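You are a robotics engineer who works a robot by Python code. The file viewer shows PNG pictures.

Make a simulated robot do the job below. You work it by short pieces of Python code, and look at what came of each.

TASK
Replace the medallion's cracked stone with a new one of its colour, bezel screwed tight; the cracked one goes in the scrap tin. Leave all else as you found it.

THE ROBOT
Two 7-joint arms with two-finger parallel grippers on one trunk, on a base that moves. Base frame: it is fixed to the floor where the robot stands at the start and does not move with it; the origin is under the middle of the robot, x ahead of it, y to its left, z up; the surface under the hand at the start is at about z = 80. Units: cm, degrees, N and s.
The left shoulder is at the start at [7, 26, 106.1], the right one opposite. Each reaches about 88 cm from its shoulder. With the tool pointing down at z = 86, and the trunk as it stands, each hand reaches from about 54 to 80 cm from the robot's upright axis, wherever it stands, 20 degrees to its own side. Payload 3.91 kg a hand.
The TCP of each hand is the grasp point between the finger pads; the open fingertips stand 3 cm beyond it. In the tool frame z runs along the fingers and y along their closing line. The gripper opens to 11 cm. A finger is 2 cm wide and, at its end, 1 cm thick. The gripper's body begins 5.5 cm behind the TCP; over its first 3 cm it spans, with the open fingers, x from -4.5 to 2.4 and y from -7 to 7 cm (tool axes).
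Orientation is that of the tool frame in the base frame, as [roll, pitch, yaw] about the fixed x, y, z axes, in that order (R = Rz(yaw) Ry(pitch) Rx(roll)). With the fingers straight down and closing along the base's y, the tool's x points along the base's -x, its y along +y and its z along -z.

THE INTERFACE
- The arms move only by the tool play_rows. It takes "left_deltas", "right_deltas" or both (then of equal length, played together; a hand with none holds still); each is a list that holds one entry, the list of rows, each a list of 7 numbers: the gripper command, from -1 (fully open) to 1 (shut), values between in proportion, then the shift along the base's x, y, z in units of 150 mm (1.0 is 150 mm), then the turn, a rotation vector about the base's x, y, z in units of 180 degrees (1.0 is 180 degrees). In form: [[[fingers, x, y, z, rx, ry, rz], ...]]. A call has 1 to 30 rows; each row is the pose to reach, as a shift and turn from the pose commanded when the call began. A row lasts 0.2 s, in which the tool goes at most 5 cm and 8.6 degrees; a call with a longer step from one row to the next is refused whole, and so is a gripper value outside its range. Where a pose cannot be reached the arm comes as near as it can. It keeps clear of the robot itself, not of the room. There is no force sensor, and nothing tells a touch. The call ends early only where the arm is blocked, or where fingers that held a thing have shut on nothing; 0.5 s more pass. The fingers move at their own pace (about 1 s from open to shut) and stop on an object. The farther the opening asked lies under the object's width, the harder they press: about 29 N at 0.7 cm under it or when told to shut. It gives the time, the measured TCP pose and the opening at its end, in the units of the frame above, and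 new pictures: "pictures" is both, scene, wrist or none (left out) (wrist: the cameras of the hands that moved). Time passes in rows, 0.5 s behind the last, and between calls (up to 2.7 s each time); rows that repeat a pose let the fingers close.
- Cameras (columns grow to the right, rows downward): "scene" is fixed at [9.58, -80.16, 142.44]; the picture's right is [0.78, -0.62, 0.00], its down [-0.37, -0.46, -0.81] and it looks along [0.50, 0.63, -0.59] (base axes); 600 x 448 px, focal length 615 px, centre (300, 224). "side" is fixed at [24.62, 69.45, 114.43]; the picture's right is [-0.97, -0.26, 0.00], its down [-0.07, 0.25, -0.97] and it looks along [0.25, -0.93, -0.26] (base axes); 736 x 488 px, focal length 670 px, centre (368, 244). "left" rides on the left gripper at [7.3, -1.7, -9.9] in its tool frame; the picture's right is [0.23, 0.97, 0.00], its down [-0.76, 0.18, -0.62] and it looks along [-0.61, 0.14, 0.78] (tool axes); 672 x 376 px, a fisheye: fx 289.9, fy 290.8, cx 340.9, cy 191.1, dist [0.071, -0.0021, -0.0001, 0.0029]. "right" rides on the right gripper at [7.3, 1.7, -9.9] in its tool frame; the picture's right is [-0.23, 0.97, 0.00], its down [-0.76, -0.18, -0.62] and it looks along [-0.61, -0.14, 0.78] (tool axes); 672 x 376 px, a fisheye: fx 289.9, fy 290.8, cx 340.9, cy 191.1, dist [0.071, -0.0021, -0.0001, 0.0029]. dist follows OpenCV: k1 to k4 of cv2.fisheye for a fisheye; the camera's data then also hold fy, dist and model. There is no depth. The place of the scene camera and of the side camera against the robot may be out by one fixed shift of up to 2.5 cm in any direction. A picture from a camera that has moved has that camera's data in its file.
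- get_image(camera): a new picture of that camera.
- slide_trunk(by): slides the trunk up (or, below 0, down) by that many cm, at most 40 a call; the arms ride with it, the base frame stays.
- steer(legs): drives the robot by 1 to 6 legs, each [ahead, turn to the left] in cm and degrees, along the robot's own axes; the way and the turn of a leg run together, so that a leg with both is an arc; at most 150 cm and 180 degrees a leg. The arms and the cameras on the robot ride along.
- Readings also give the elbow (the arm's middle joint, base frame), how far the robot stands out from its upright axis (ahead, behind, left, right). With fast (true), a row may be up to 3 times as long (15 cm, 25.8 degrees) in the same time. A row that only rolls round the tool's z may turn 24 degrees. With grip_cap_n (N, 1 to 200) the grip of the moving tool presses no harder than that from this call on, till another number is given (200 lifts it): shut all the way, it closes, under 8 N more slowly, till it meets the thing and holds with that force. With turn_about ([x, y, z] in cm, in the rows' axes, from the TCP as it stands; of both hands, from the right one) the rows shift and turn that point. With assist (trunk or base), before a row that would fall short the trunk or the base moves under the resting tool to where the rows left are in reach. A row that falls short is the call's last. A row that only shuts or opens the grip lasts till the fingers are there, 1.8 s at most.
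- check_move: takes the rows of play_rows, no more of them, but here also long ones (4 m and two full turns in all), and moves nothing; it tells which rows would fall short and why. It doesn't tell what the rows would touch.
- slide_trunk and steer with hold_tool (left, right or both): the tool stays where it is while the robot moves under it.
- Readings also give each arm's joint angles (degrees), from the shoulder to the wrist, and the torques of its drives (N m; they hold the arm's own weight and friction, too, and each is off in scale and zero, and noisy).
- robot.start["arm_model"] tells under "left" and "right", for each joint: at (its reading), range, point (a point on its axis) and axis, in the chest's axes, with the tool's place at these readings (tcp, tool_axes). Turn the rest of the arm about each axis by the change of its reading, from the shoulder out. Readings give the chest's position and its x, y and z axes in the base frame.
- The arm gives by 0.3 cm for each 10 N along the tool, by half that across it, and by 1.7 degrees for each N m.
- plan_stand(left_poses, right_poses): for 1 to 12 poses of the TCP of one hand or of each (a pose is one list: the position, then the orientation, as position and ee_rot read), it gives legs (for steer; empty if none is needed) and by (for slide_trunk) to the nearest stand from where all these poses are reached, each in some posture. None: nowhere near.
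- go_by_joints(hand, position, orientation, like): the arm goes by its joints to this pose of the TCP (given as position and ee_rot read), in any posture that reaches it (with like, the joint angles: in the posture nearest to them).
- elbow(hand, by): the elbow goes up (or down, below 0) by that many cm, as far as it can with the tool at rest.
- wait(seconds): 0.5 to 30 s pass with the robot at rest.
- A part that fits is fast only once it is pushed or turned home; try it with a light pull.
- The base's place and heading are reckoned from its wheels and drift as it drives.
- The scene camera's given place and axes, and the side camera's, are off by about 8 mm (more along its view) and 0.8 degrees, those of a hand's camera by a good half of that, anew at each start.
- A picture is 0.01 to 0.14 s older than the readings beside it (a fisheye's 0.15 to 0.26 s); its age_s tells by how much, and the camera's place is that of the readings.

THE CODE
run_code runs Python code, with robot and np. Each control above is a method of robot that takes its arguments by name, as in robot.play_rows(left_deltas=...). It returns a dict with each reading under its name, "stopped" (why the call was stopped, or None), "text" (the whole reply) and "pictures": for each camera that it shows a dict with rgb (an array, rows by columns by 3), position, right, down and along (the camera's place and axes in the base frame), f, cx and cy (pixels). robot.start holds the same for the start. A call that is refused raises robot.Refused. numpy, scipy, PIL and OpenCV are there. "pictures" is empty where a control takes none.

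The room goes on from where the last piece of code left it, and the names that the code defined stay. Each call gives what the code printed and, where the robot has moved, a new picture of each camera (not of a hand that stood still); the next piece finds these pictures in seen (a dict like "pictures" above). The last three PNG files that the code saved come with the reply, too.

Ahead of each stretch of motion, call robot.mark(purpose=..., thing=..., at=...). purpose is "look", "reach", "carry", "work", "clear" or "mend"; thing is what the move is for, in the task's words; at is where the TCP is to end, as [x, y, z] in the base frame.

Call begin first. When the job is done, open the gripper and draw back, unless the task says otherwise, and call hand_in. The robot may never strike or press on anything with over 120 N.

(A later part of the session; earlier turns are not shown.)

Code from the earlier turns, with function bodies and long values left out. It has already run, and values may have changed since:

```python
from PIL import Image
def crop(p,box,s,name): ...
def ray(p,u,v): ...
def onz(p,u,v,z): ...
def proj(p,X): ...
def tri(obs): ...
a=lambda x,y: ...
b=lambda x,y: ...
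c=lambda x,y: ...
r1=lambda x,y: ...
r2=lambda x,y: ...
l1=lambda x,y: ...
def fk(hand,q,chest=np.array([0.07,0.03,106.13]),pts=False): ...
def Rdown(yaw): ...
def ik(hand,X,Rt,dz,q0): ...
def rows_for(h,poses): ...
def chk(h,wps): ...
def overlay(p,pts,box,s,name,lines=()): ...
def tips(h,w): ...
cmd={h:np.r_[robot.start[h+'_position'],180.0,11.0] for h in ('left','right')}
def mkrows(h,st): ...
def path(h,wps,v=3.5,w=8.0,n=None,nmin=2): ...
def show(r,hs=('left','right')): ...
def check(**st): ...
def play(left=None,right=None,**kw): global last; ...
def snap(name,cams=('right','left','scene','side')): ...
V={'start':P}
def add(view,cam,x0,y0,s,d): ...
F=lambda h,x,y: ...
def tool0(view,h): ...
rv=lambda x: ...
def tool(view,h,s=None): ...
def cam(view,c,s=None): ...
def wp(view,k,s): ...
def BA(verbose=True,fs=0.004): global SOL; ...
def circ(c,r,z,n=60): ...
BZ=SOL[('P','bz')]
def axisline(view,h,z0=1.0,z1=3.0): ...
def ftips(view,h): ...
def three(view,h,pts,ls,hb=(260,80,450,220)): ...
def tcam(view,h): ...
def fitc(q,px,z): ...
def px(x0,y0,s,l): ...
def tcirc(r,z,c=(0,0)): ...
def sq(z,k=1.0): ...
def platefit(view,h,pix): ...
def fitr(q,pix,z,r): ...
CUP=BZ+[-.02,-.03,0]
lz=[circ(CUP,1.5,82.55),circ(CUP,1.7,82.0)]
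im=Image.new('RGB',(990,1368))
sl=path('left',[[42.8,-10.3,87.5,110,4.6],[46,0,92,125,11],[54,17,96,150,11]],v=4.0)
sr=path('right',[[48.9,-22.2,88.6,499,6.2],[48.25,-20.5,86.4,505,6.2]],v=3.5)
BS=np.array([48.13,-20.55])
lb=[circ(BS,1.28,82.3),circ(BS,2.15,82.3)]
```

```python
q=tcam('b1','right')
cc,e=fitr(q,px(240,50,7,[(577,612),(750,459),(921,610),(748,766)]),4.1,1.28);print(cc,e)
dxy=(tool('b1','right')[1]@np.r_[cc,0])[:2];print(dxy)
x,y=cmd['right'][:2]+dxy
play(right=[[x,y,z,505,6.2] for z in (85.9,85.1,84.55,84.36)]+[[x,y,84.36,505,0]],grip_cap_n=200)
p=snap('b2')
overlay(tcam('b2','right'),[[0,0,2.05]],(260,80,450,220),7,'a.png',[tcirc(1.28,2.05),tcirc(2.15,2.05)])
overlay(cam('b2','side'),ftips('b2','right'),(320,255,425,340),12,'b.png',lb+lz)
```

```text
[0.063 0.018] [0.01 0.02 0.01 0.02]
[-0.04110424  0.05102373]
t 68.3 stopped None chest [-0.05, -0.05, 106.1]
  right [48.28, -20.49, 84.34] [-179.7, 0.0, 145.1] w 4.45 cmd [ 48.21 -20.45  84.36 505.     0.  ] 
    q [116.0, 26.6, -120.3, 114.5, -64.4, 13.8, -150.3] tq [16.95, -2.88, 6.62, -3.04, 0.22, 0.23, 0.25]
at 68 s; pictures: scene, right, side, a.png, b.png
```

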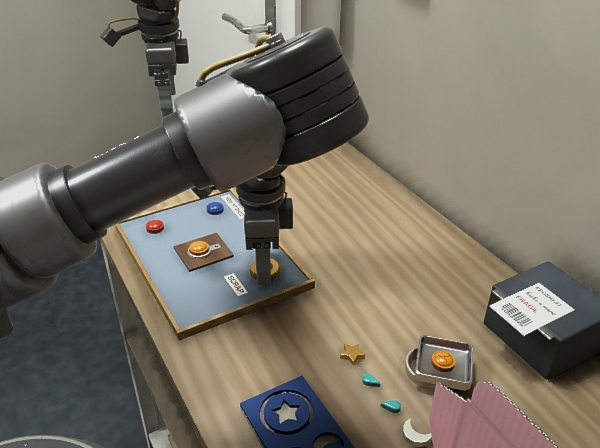

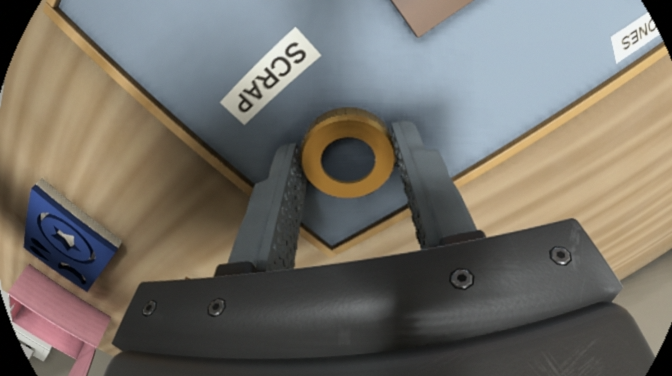

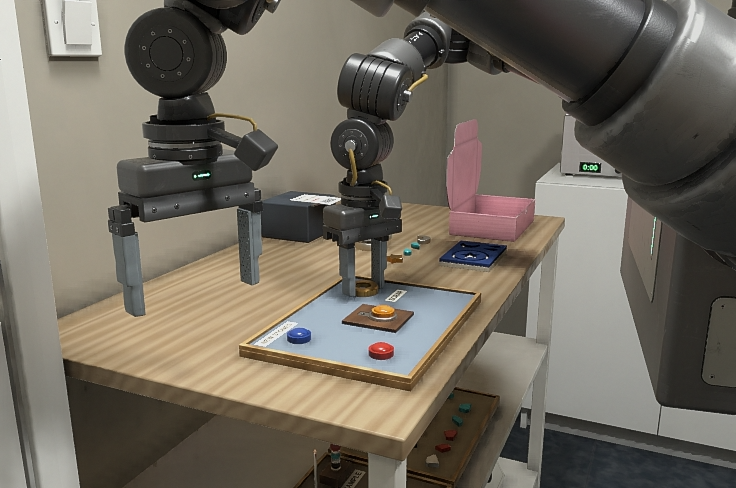

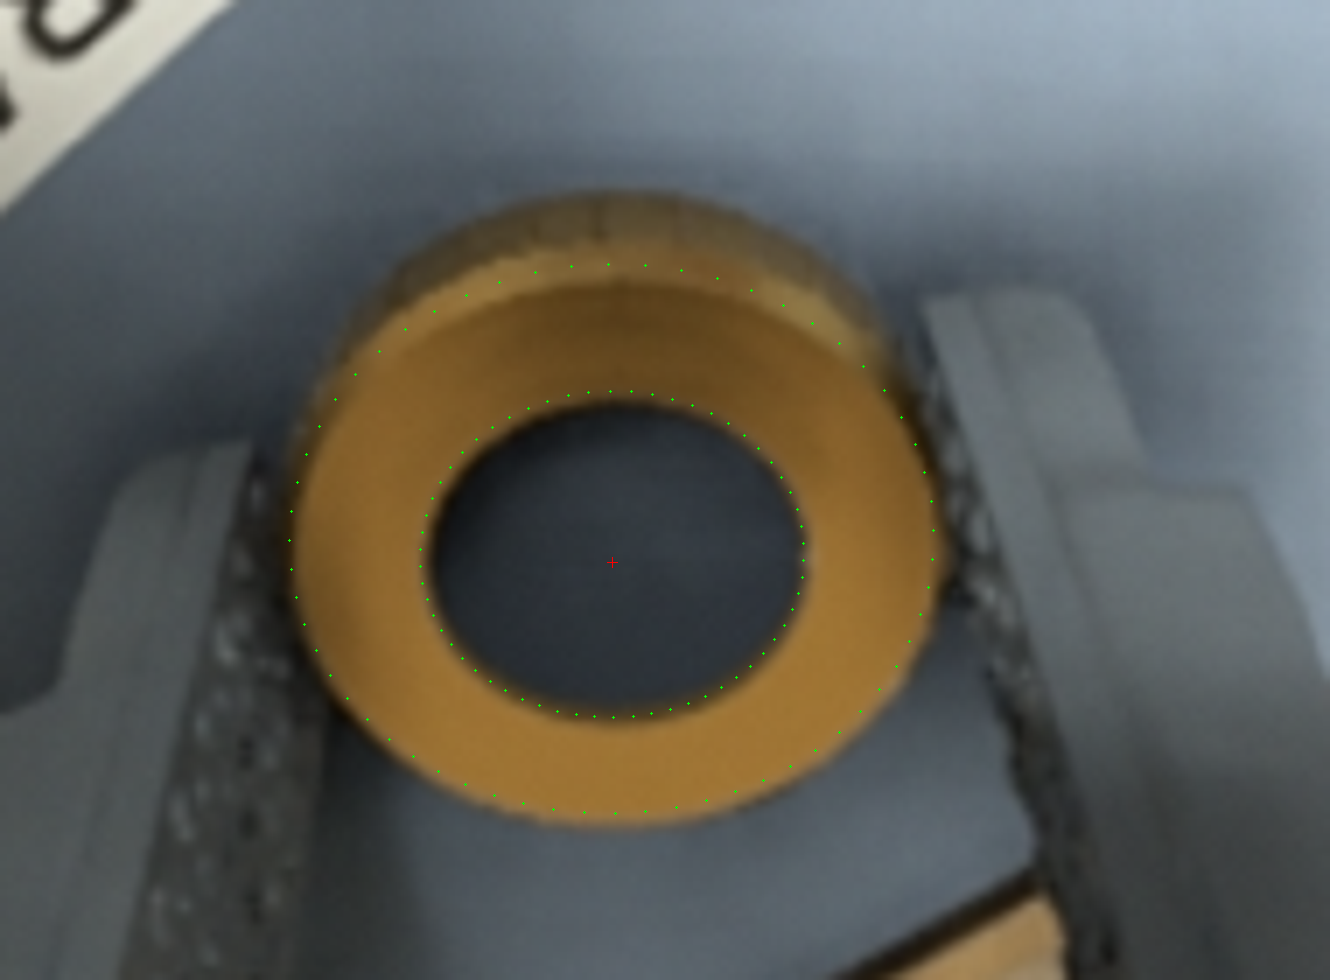

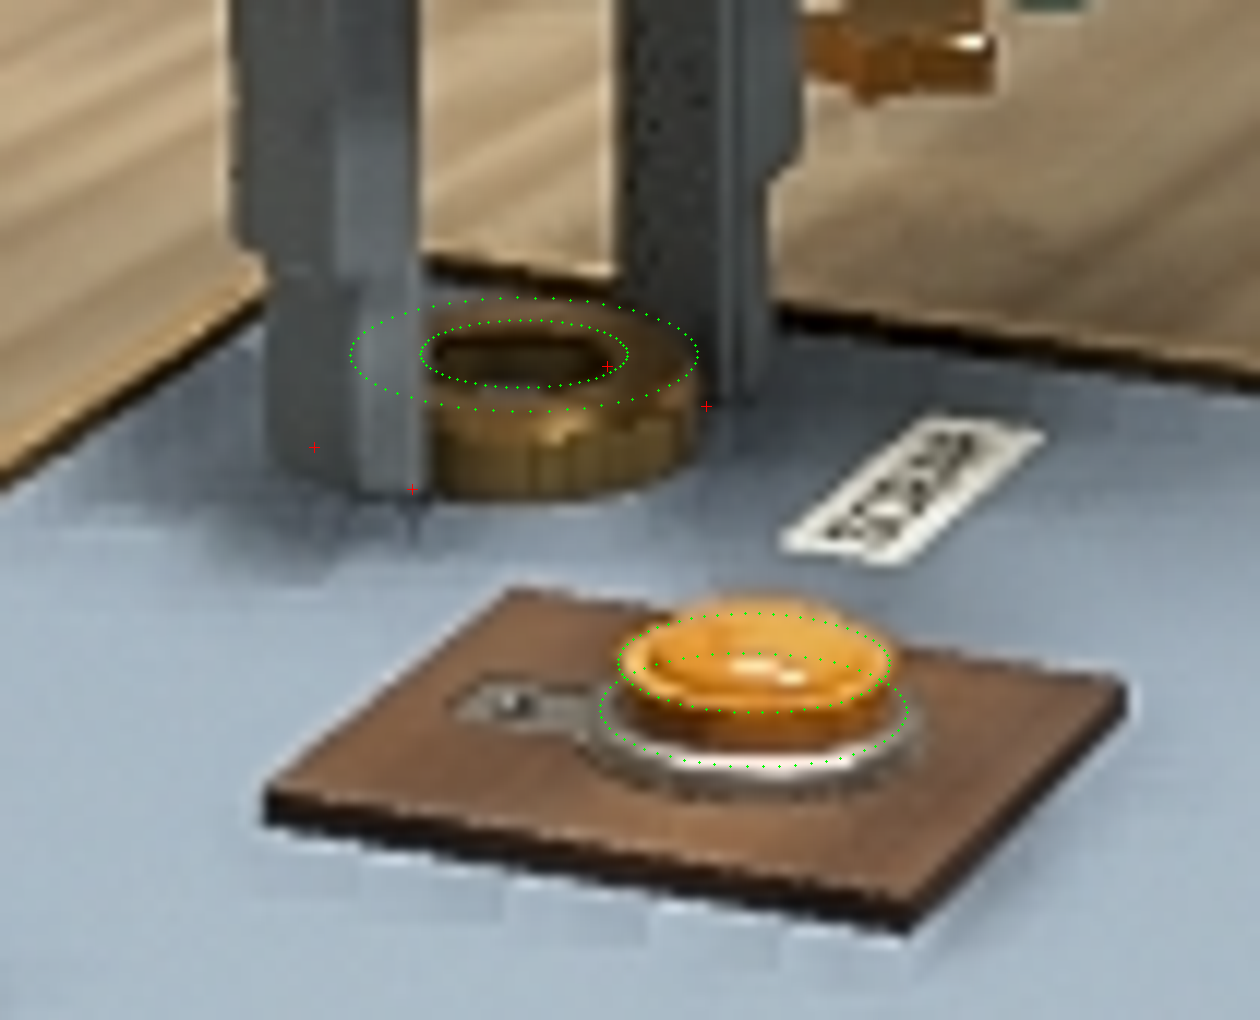

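```python
robot.mark(purpose='carry',thing='bezel',at=[42.71,-10.55,85.0])
c0=cmd['right'].copy()
st=path('right',[[c0[0],c0[1],86.0,506,0],[45.5,-15.5,87.7,523,0],[42.71,-10.55,86.9,540,0],[42.71,-10.55,85.55,540,0]],v=2.0)
print(st.round(2));check(right=st)
play(right=st)
p=snap('b3')
three('b3','right',[],[],hb=(240,50,450,230))
crop(V['g9']['right'],(240,50,450,230),7,'c.png')
```

```text
[[ 48.21 -20.45  84.65 505.05   0.  ]
 [ 48.21 -20.45  85.48 505.45   0.  ]
 [ 48.16 -20.37  86.27 506.69   0.  ]
 [ 47.69 -19.49  86.9  510.06   0.  ]
 [ 46.89 -18.03  87.37 514.84   0.  ]
 [ 46.01 -16.42  87.65 519.97   0.  ]
 [ 45.24 -15.03  87.69 524.61   0.  ]
 [ 44.34 -13.43  87.61 530.12   0.  ]
 [ 43.44 -11.83  87.42 535.59   0.  ]
 [ 42.82 -10.75  87.12 539.32   0.  ]
 [ 42.71 -10.55  86.68 540.     0.  ]
 [ 42.71 -10.55  85.85 540.     0.  ]
 [ 42.71 -10.55  85.55 540.     0.  ]]
every row is in reach
t 71.5 stopped None chest [-0.04, -0.04, 106.12]
  right [42.9, -10.45, 85.53] [-179.9, 0.0, -179.8] w 4.45 cmd [ 42.71 -10.55  85.55 540.     0.  ] 
    q [117.1, 13.6, -114.4, 121.1, -61.8, 13.9, -164.9] tq [15.68, -1.01, 5.88, -2.88, 0.28, 0.41, 0.24]
at 72 s; pictures: scene, right, side, a.png, b.png, c.png
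```

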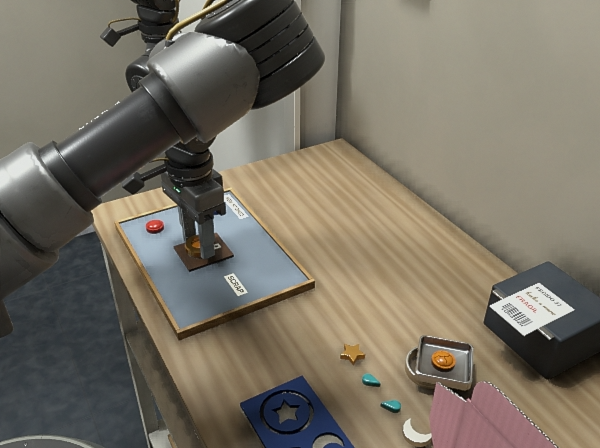

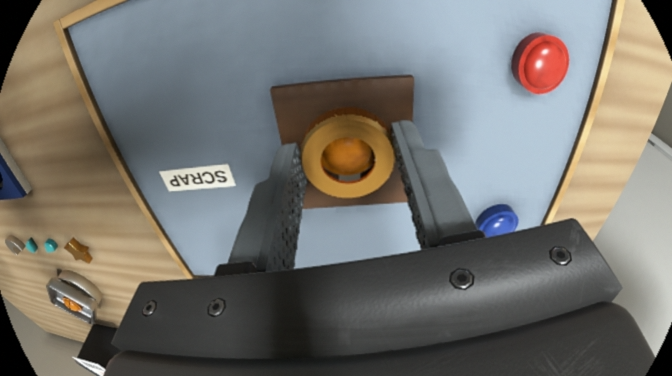

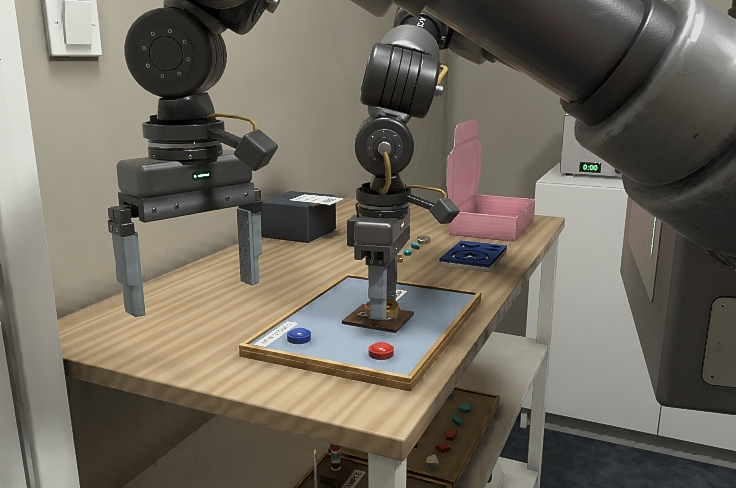

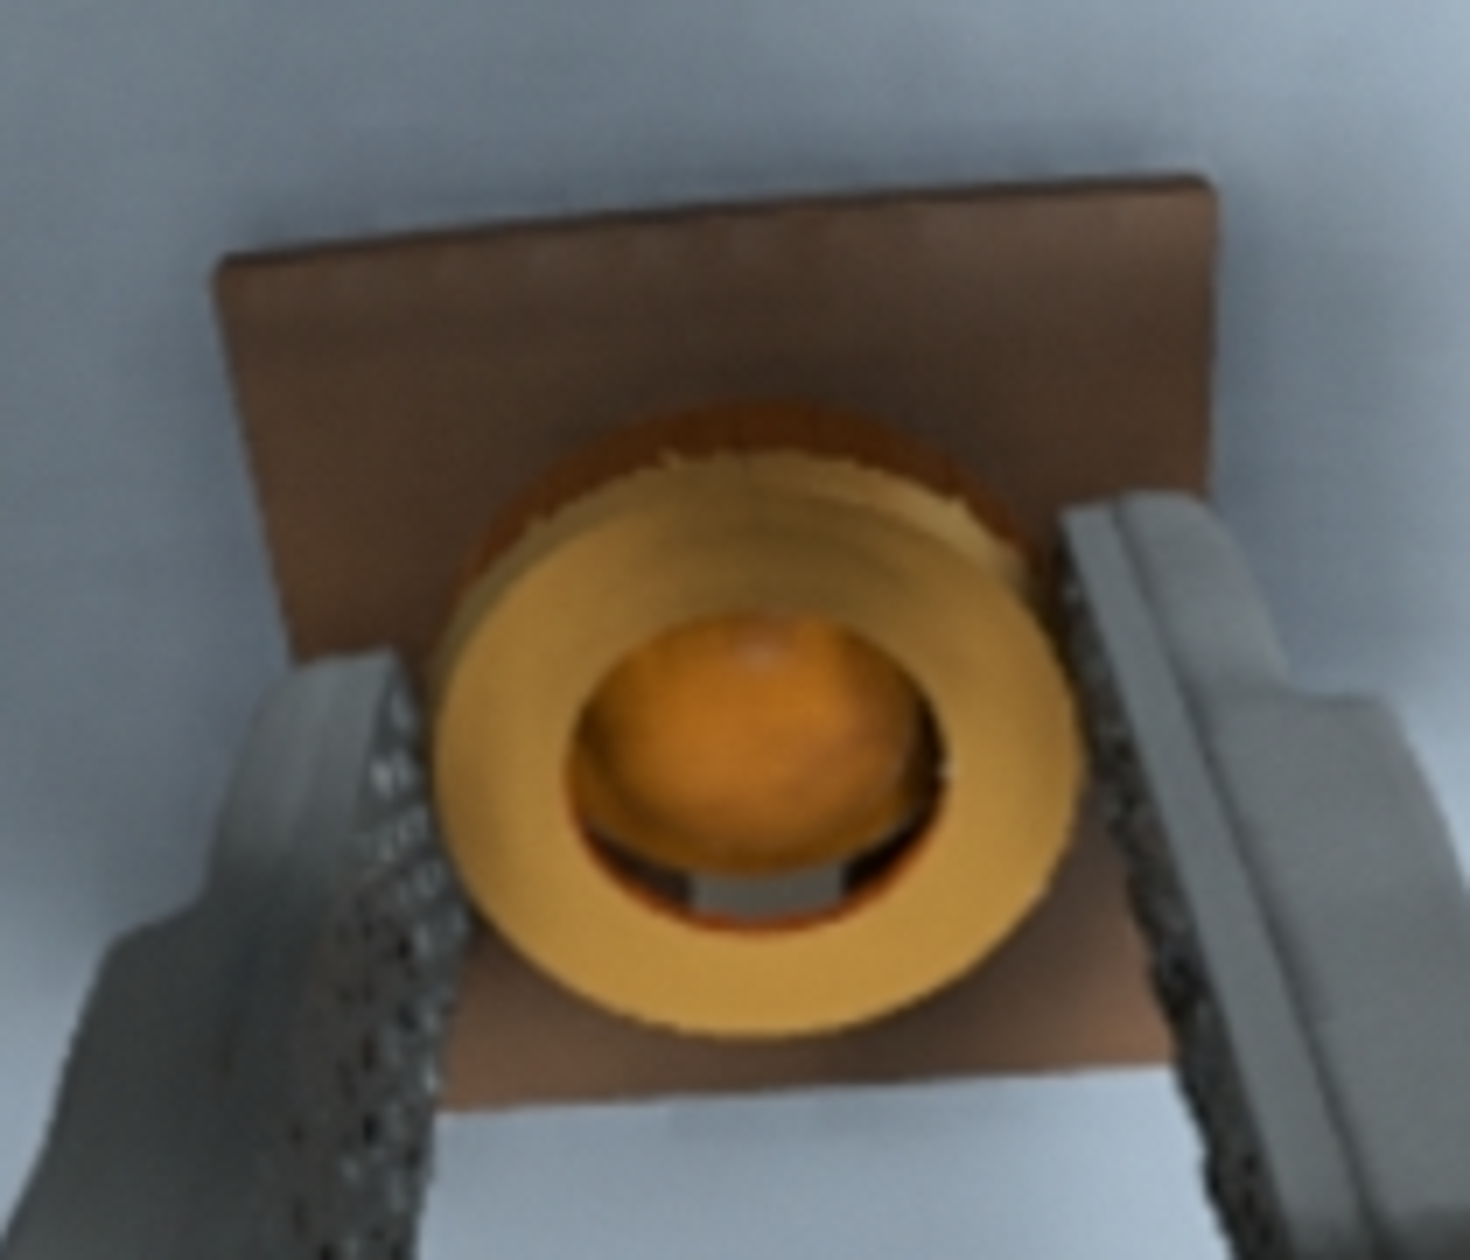

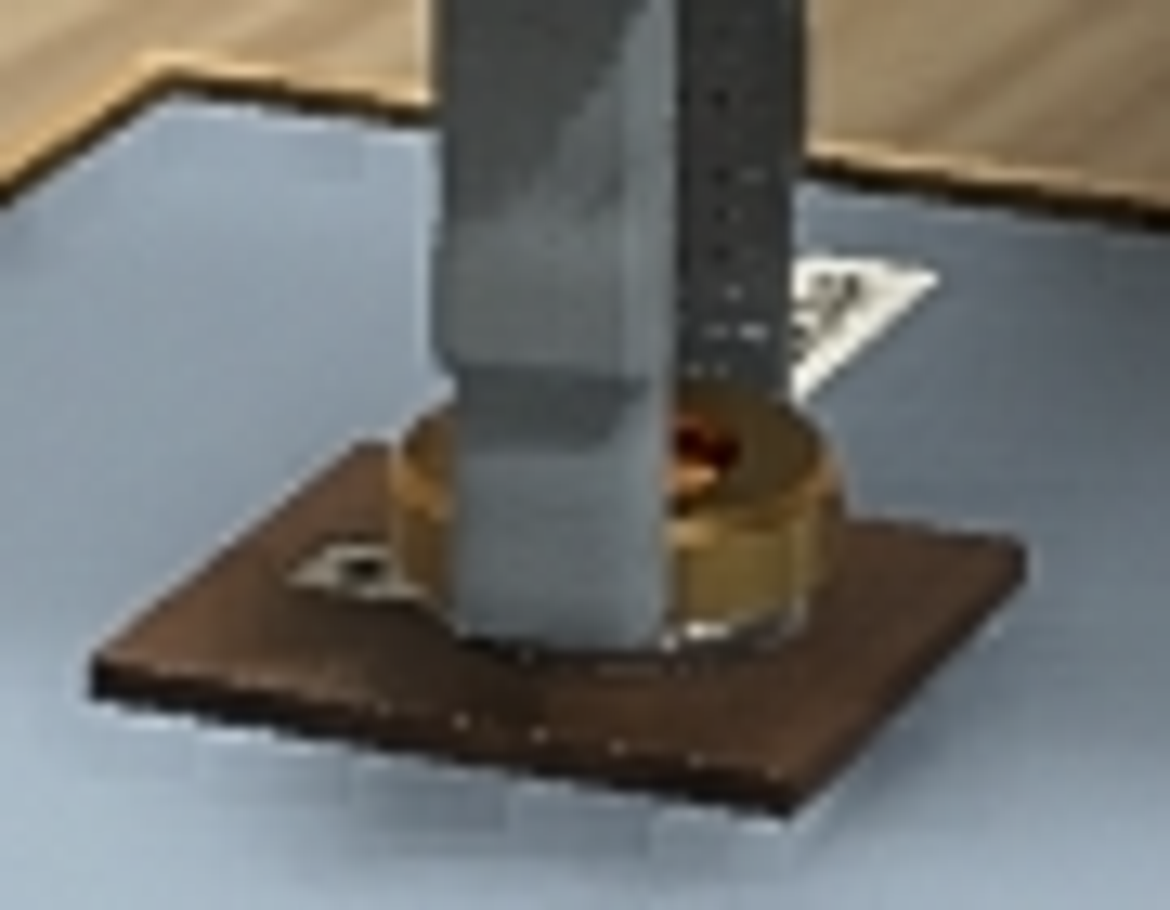

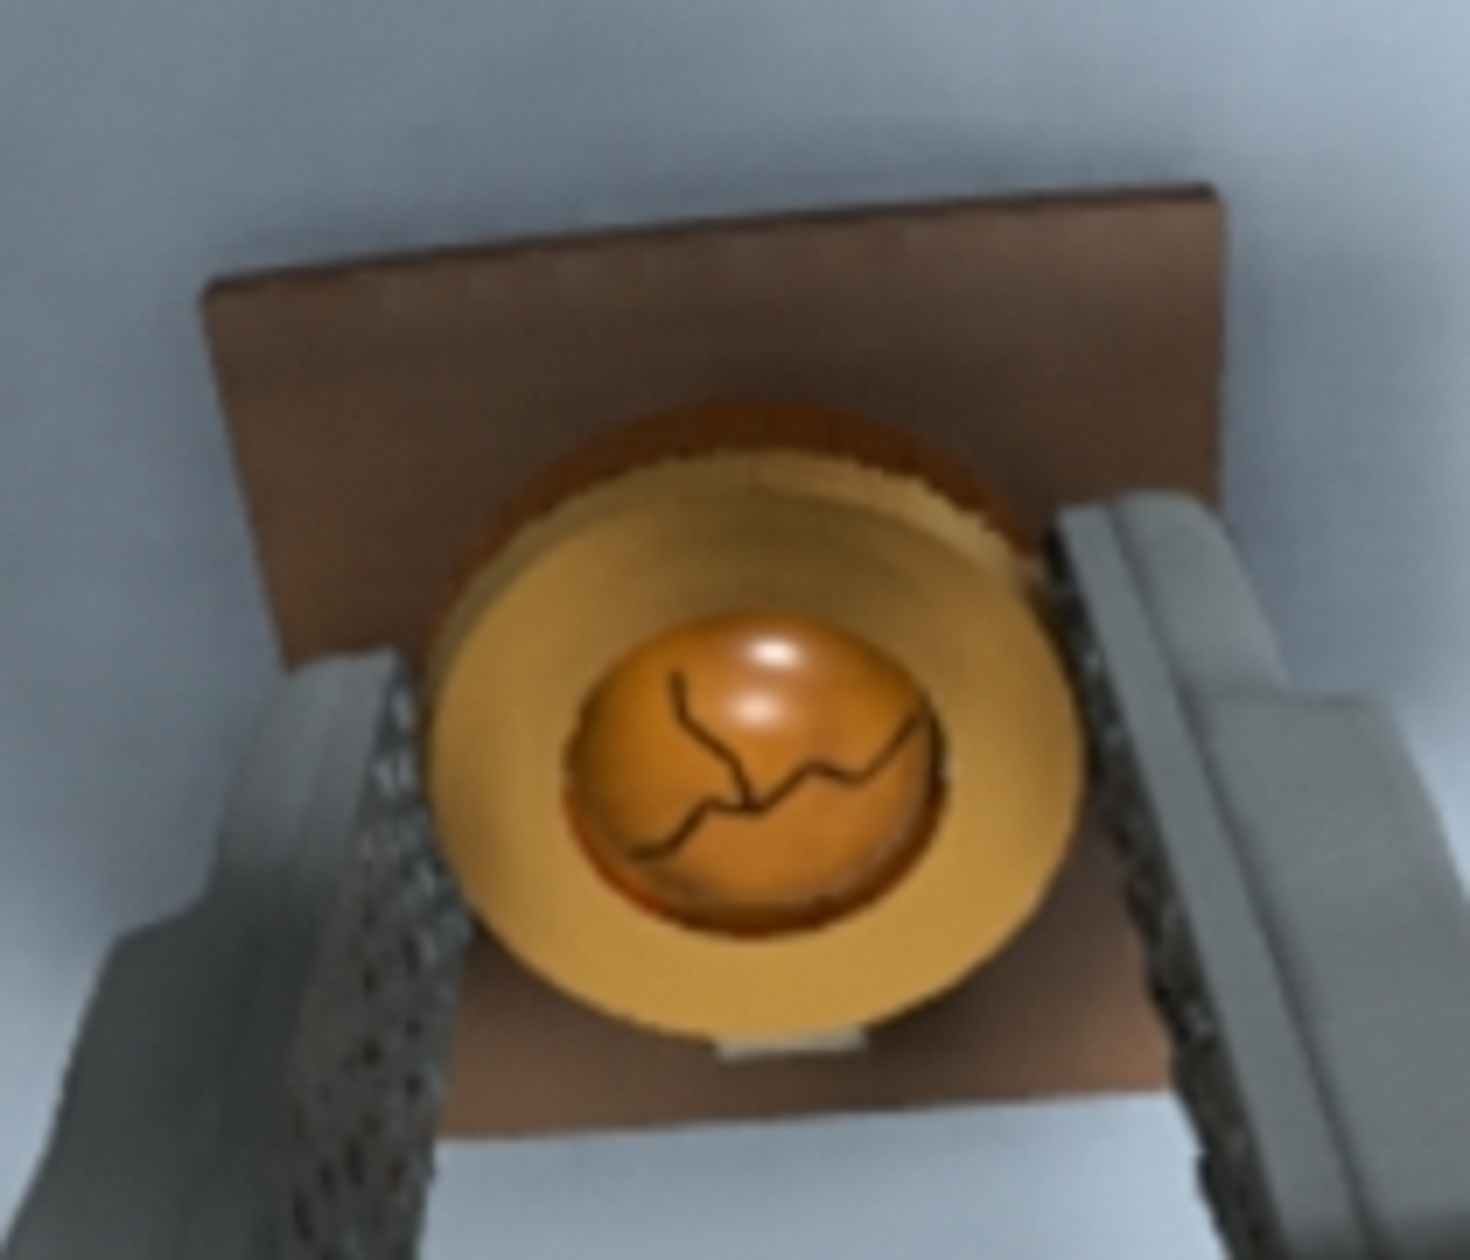

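```python
play(right=[[42.71,-10.55,z,540,0] for z in (85.35,85.1,84.93)])
p=snap('b4')
three('b4','right',[],[],hb=(240,50,450,230))
```

```text
t 72.3 stopped None chest [-0.07, -0.02, 106.03]
  right [42.75, -10.51, 85.19] [-179.8, -0.1, -179.9] w 4.45 cmd [ 42.71 -10.55  84.93 540.     0.  ] 
    q [116.6, 13.4, -114.6, 121.0, -61.8, 13.5, -164.9] tq [14.17, -1.26, 5.61, -3.29, 0.65, 0.0, 0.22]
at 72 s; pictures: scene, right, side, a.png, b.png, c.png
```

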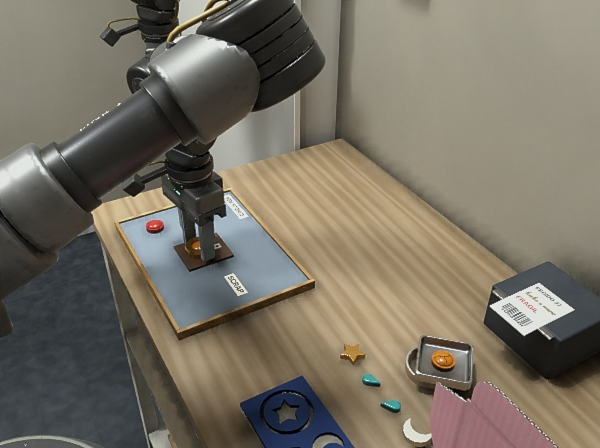

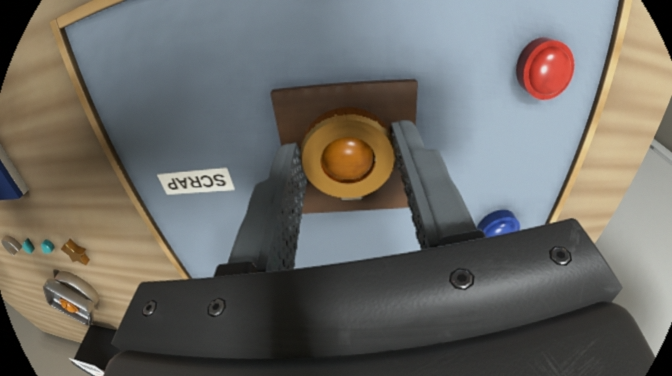

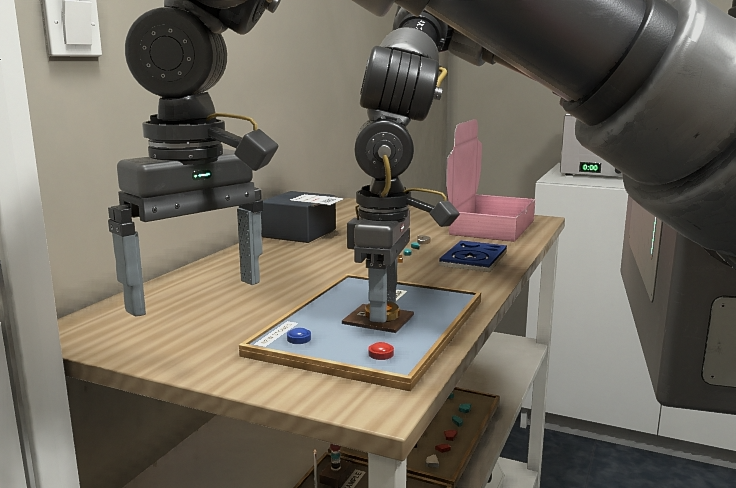

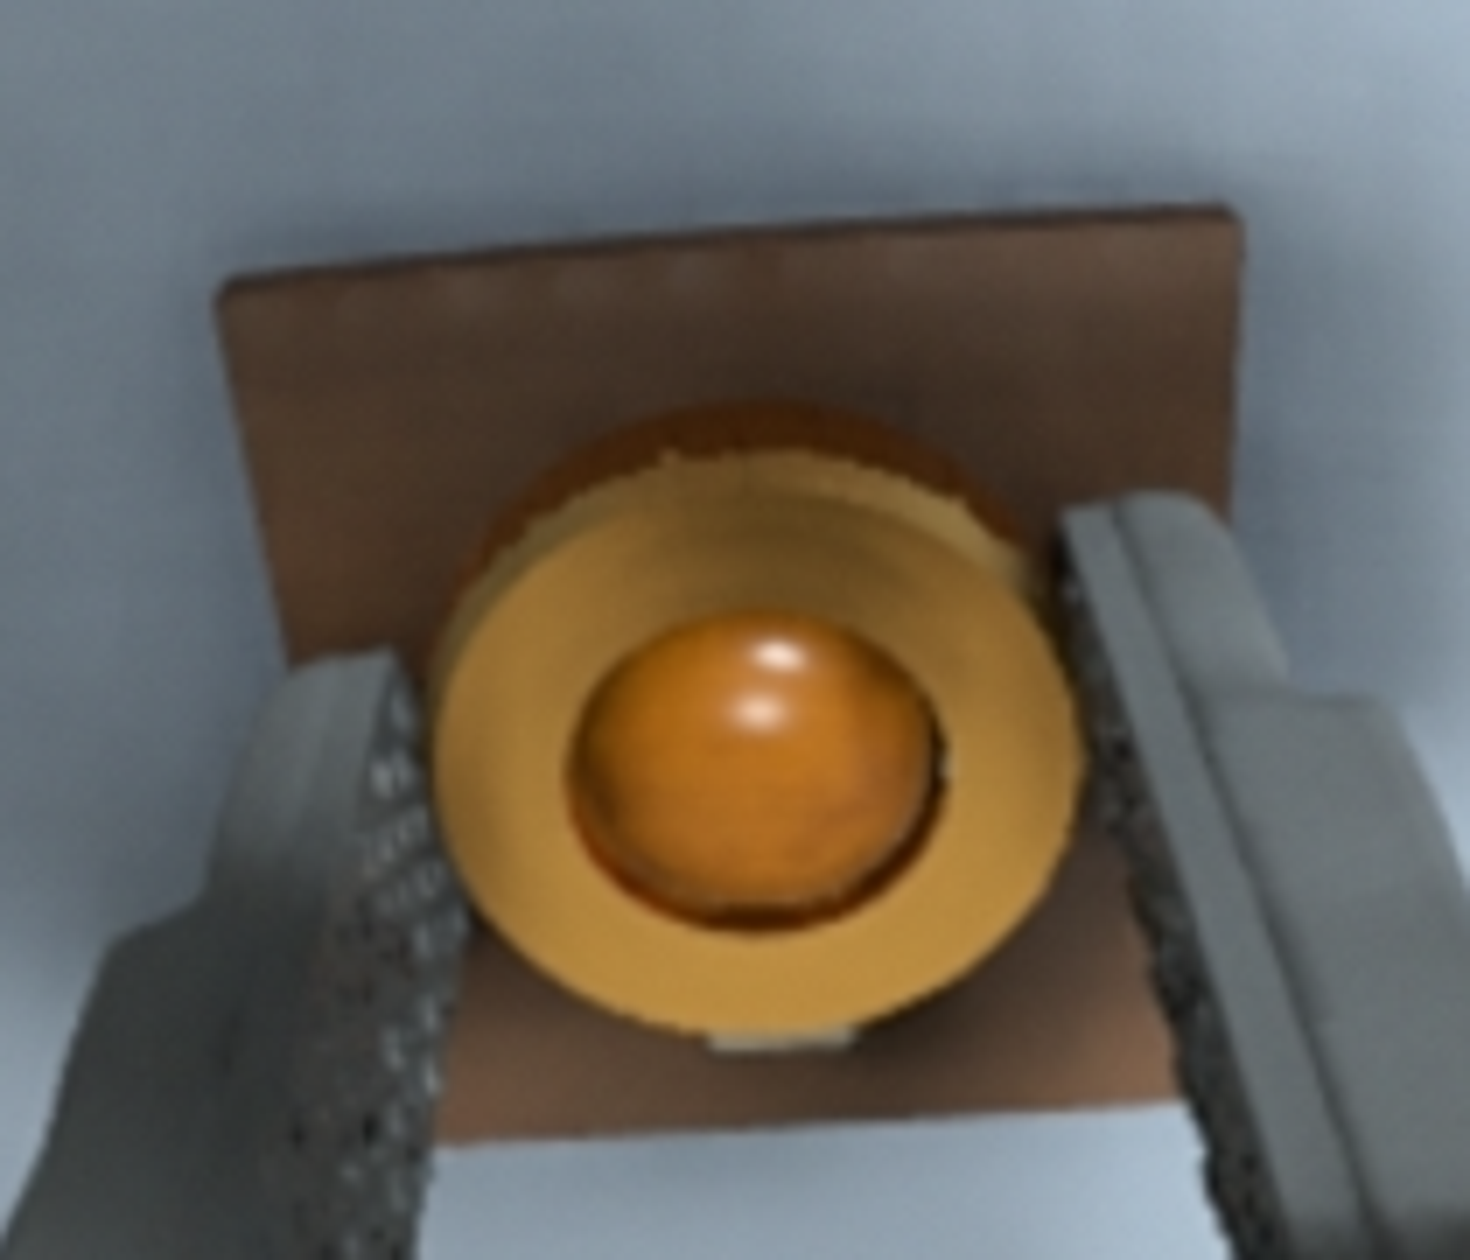

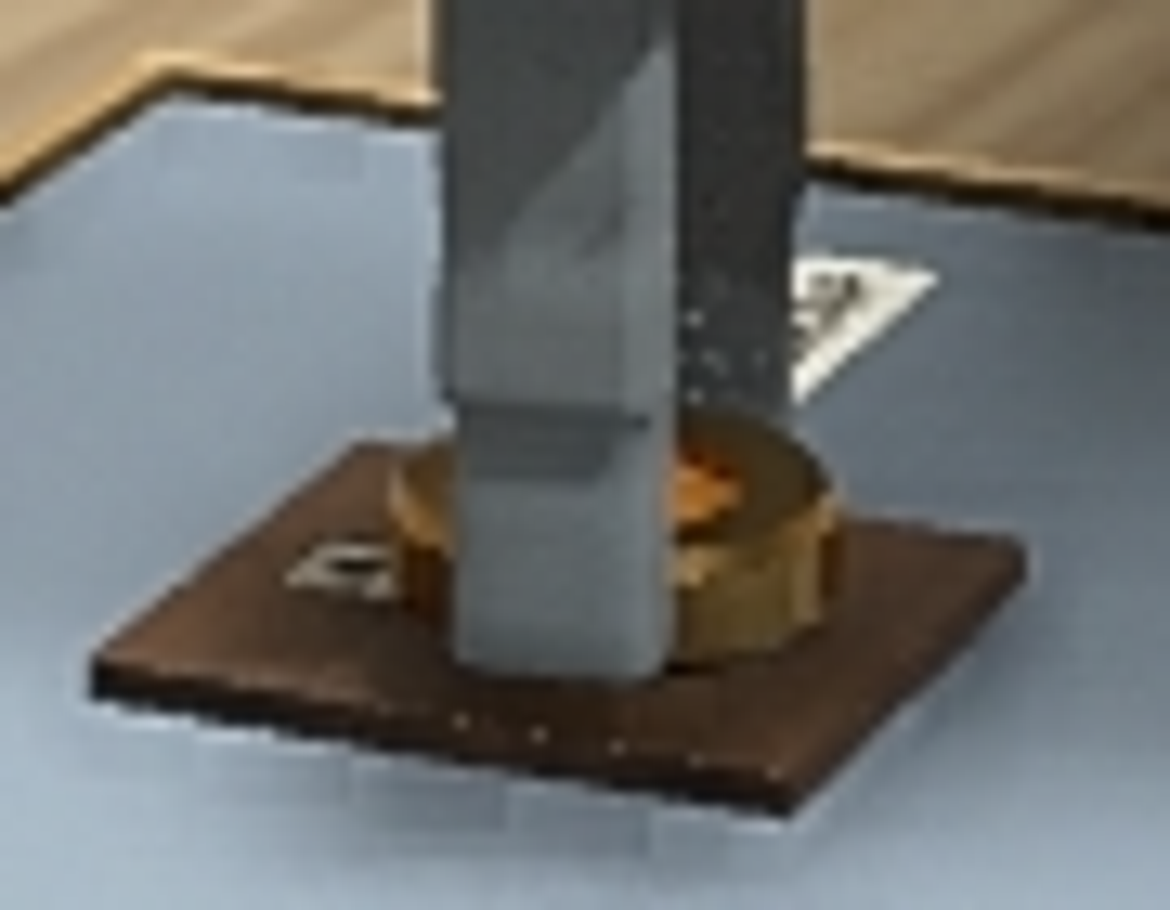

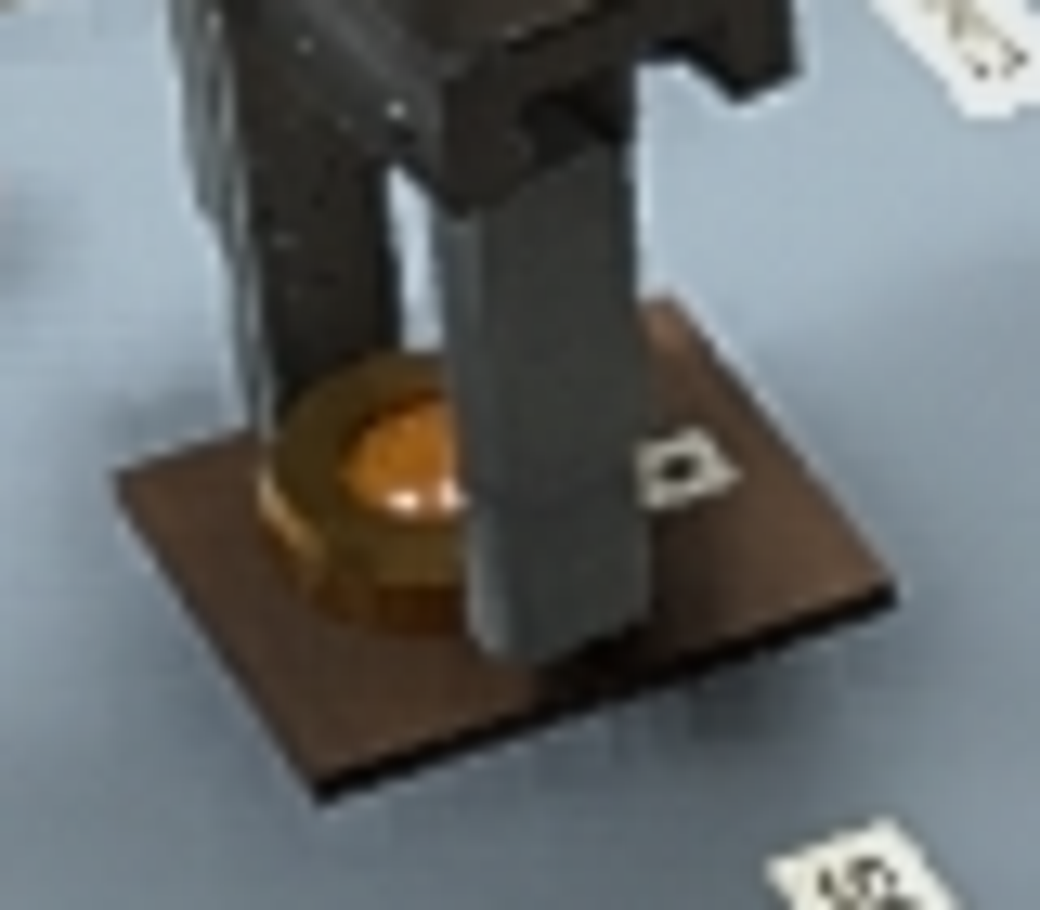

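```python
def blob(img,box,kind):
    x0,y0,x1,y1=box;I=img[y0:y1,x0:x1].astype(float);r_,g_,b_=I[...,0],I[...,1],I[...,2]
    w=np.clip(((b_-r_)/(b_+r_+1)-.25)/.1,0,1) if kind=='b' else np.clip(((r_-g_)/(r_+g_+1)-.33)/.1,0,1)
    yy,xx=np.mgrid[y0:y1,x0:x1];return (w*xx).sum()/w.sum(),(w*yy).sum()/w.sum()
def tray(view):
    q=cam(view,'side');Bl=onz(q,*blob(q['rgb'],(270,318,335,358),'b'),81.7);Rd=onz(q,*blob(q['rgb'],(335,335,420,372),'r'),81.7)
    d=Bl-Rd;return round(np.degrees(np.arctan2(d[1],d[0])),2),Bl[:2].round(2),Rd[:2].round(2)
for v in ('start','g3','g4','g6','g9','b4'): print(v,tray(v))
def xy(yaw): return np.interp(yaw,[214,345,400,540],[42.66,42.80,42.81,42.71]),np.interp(yaw,[214,345,400,540],[-10.56,-10.58,-10.56,-10.53])
def turn(to,z,w=16,width=0):
    st=path('right',[[*xy(to),z,to,width]],w=w)
    st[:,0],st[:,1]=xy(st[:,3]);st[:,4]=width;return st
robot.mark(purpose='work',thing='bezel',at=[42.66,-10.56,84.88])
play(right=turn(515,84.95,w=8));snap('w1');print(tray('w1'))
if np.linalg.norm(tray('w1')[2]-tray('b4')[2])<0.5:
    st=turn(214,84.88);print(len(st))
    play(right=st);snap('w2');print(tray('w2'))
    three('w2','right',[],[])
```

```text
start (np.float64(-7.59), array([51.01, -1.38]), array([40.2 ,  0.05]))
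g3 (np.float64(-7.39), array([50.97, -1.33]), array([40.17,  0.07]))
g4 (np.float64(-7.27), array([50.77, -1.35]), array([39.96,  0.02]))
g6 (np.float64(-7.06), array([50.91, -1.38]), array([40.09, -0.04]))
g9 (np.float64(-6.96), array([50.92, -1.33]), array([40.11, -0.01]))
b4 (np.float64(-7.14), array([50.92, -1.32]), array([40.1 ,  0.03]))
t 73.7 stopped None chest [-0.06, 0.01, 106.02]
  right [42.72, -10.59, 85.21] [-179.9, -0.2, 155.2] w 4.45 cmd [ 42.73 -10.54  84.95 515.     0.  ] 
    q [115.5, 14.0, -113.0, 120.8, -63.5, 13.3, -140.3] tq [14.48, -0.04, 4.93, -3.36, -0.23, -0.02, 0.23]
(np.float64(-7.21), array([50.91, -1.33]), array([40.09,  0.04]))
22
t 78.4 stopped None chest [0.02, 0.03, 106.22]
  right [42.68, -10.58, 85.04] [-179.8, 0.1, -146.0] w 4.45 cmd [ 42.66 -10.56  84.88 214.     0.  ] 
    q [111.6, 15.3, -107.6, 121.0, -69.5, 11.8, 160.5] tq [14.92, -1.56, 5.7, -2.29, 0.46, 0.23, 0.3]
(np.float64(-7.08), array([50.9 , -1.35]), array([40.09, -0.  ]))
at 78 s; pictures: scene, right, side, a.png, b.png, c.png
```

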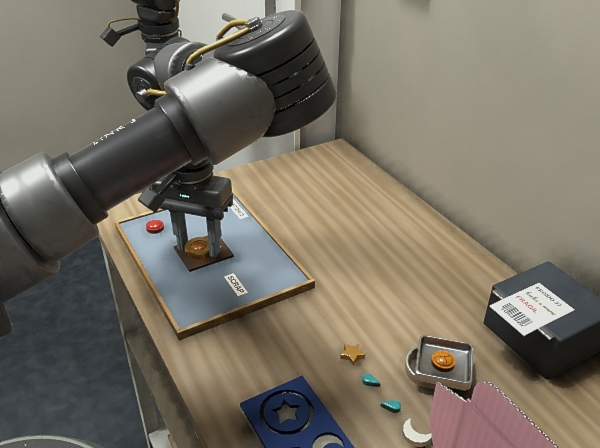

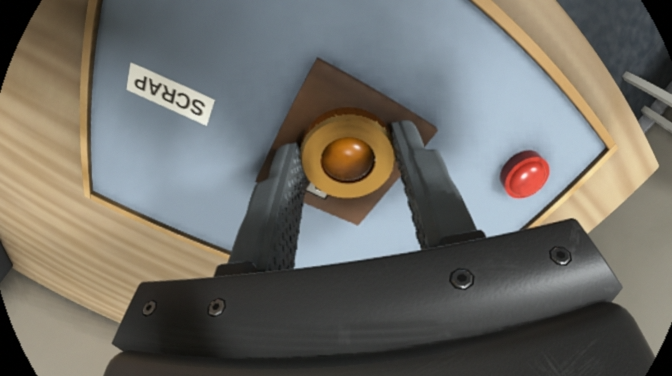

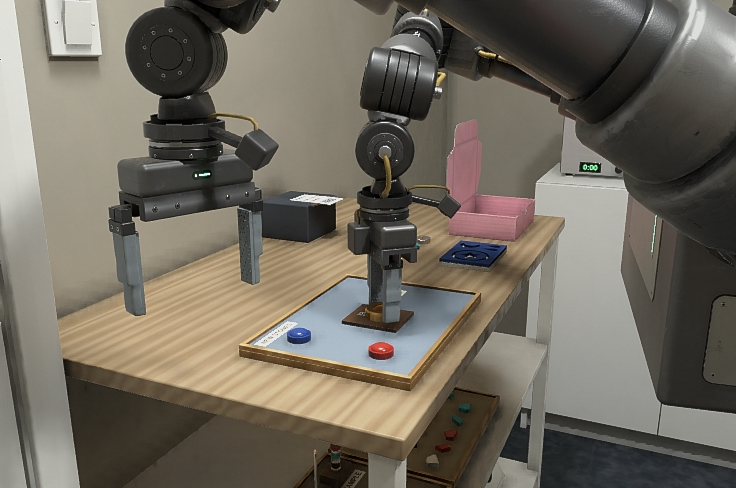

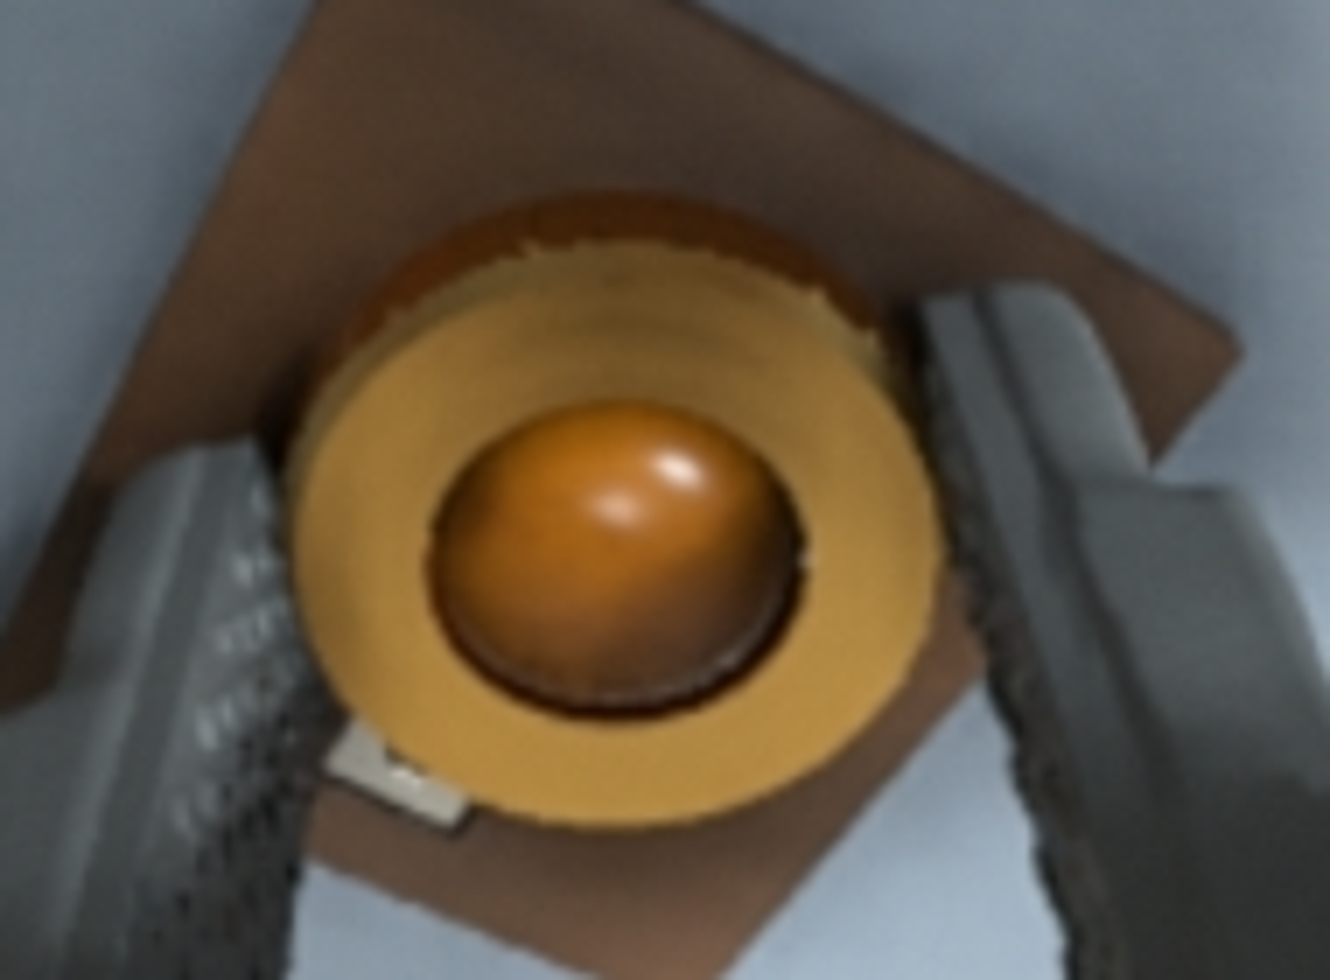

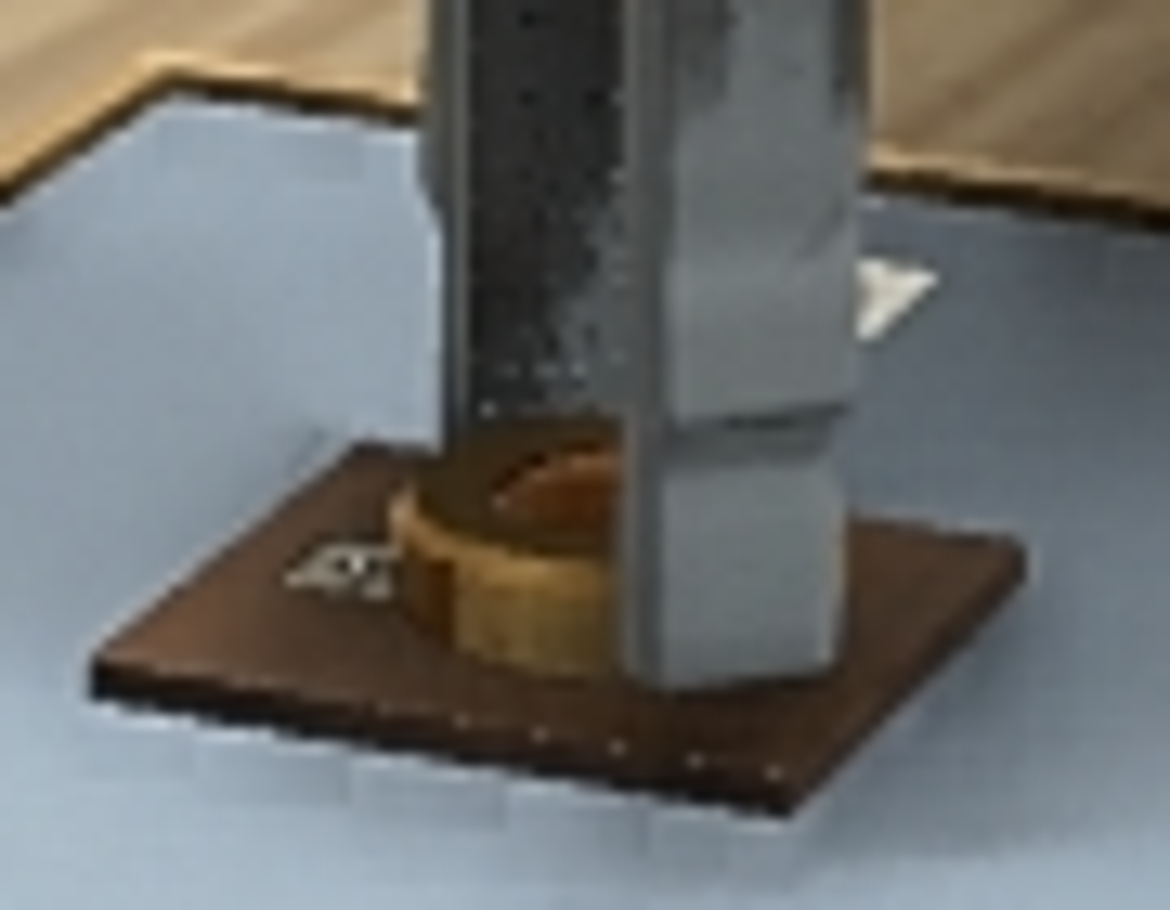

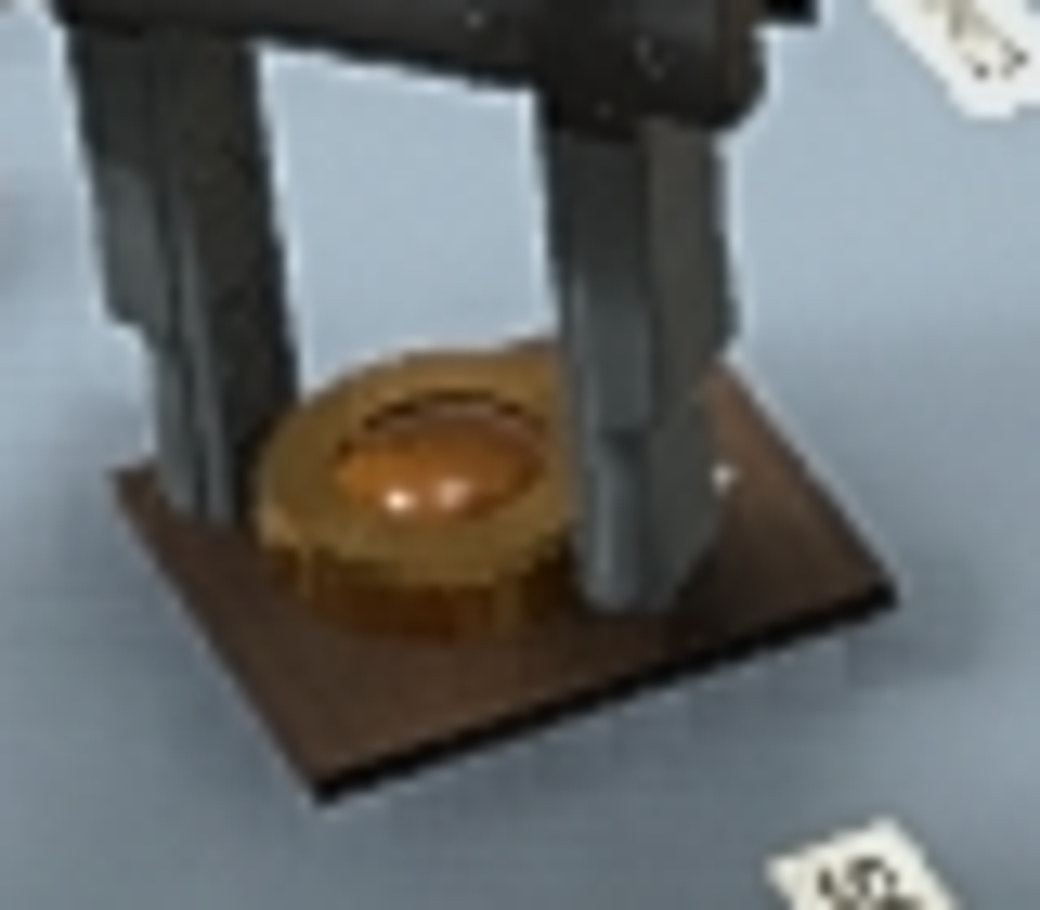

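```python
def rewind(to,z):
    c0=cmd['right'].copy()
    st=turn(to,z,w=23,width=6.0);st[:,2]=z
    return np.vstack([np.r_[c0[:2],z,c0[3],0],np.r_[c0[:2],z,c0[3],6.0],st])
robot.mark(purpose='reach',thing='bezel',at=[42.71,-10.53,84.98])
st=rewind(540,84.98);check(right=st)
play(right=st);snap('w3');print(tray('w3'))
overlay(tcam('w3','right'),[[0,0,2.05]],(260,80,450,220),7,'a.png',[tcirc(1.28,2.05),tcirc(2.15,2.05)])
```

```text
every row is in reach
t 83.0 stopped None chest [0.06, 0.12, 106.14]
  right [42.77, -10.55, 85.0] [180.0, 0.1, -179.8] w 5.97 cmd [ 42.71 -10.53  84.98 540.     6.  ] 
    q [121.2, 11.1, -122.0, 121.5, -53.3, 13.8, -164.0] tq [15.32, 0.11, 5.43, -3.29, 0.33, 0.38, 0.17]
(np.float64(-7.03), array([50.91, -1.32]), array([40.09,  0.01]))
at 83 s; pictures: scene, right, side, a.png
```

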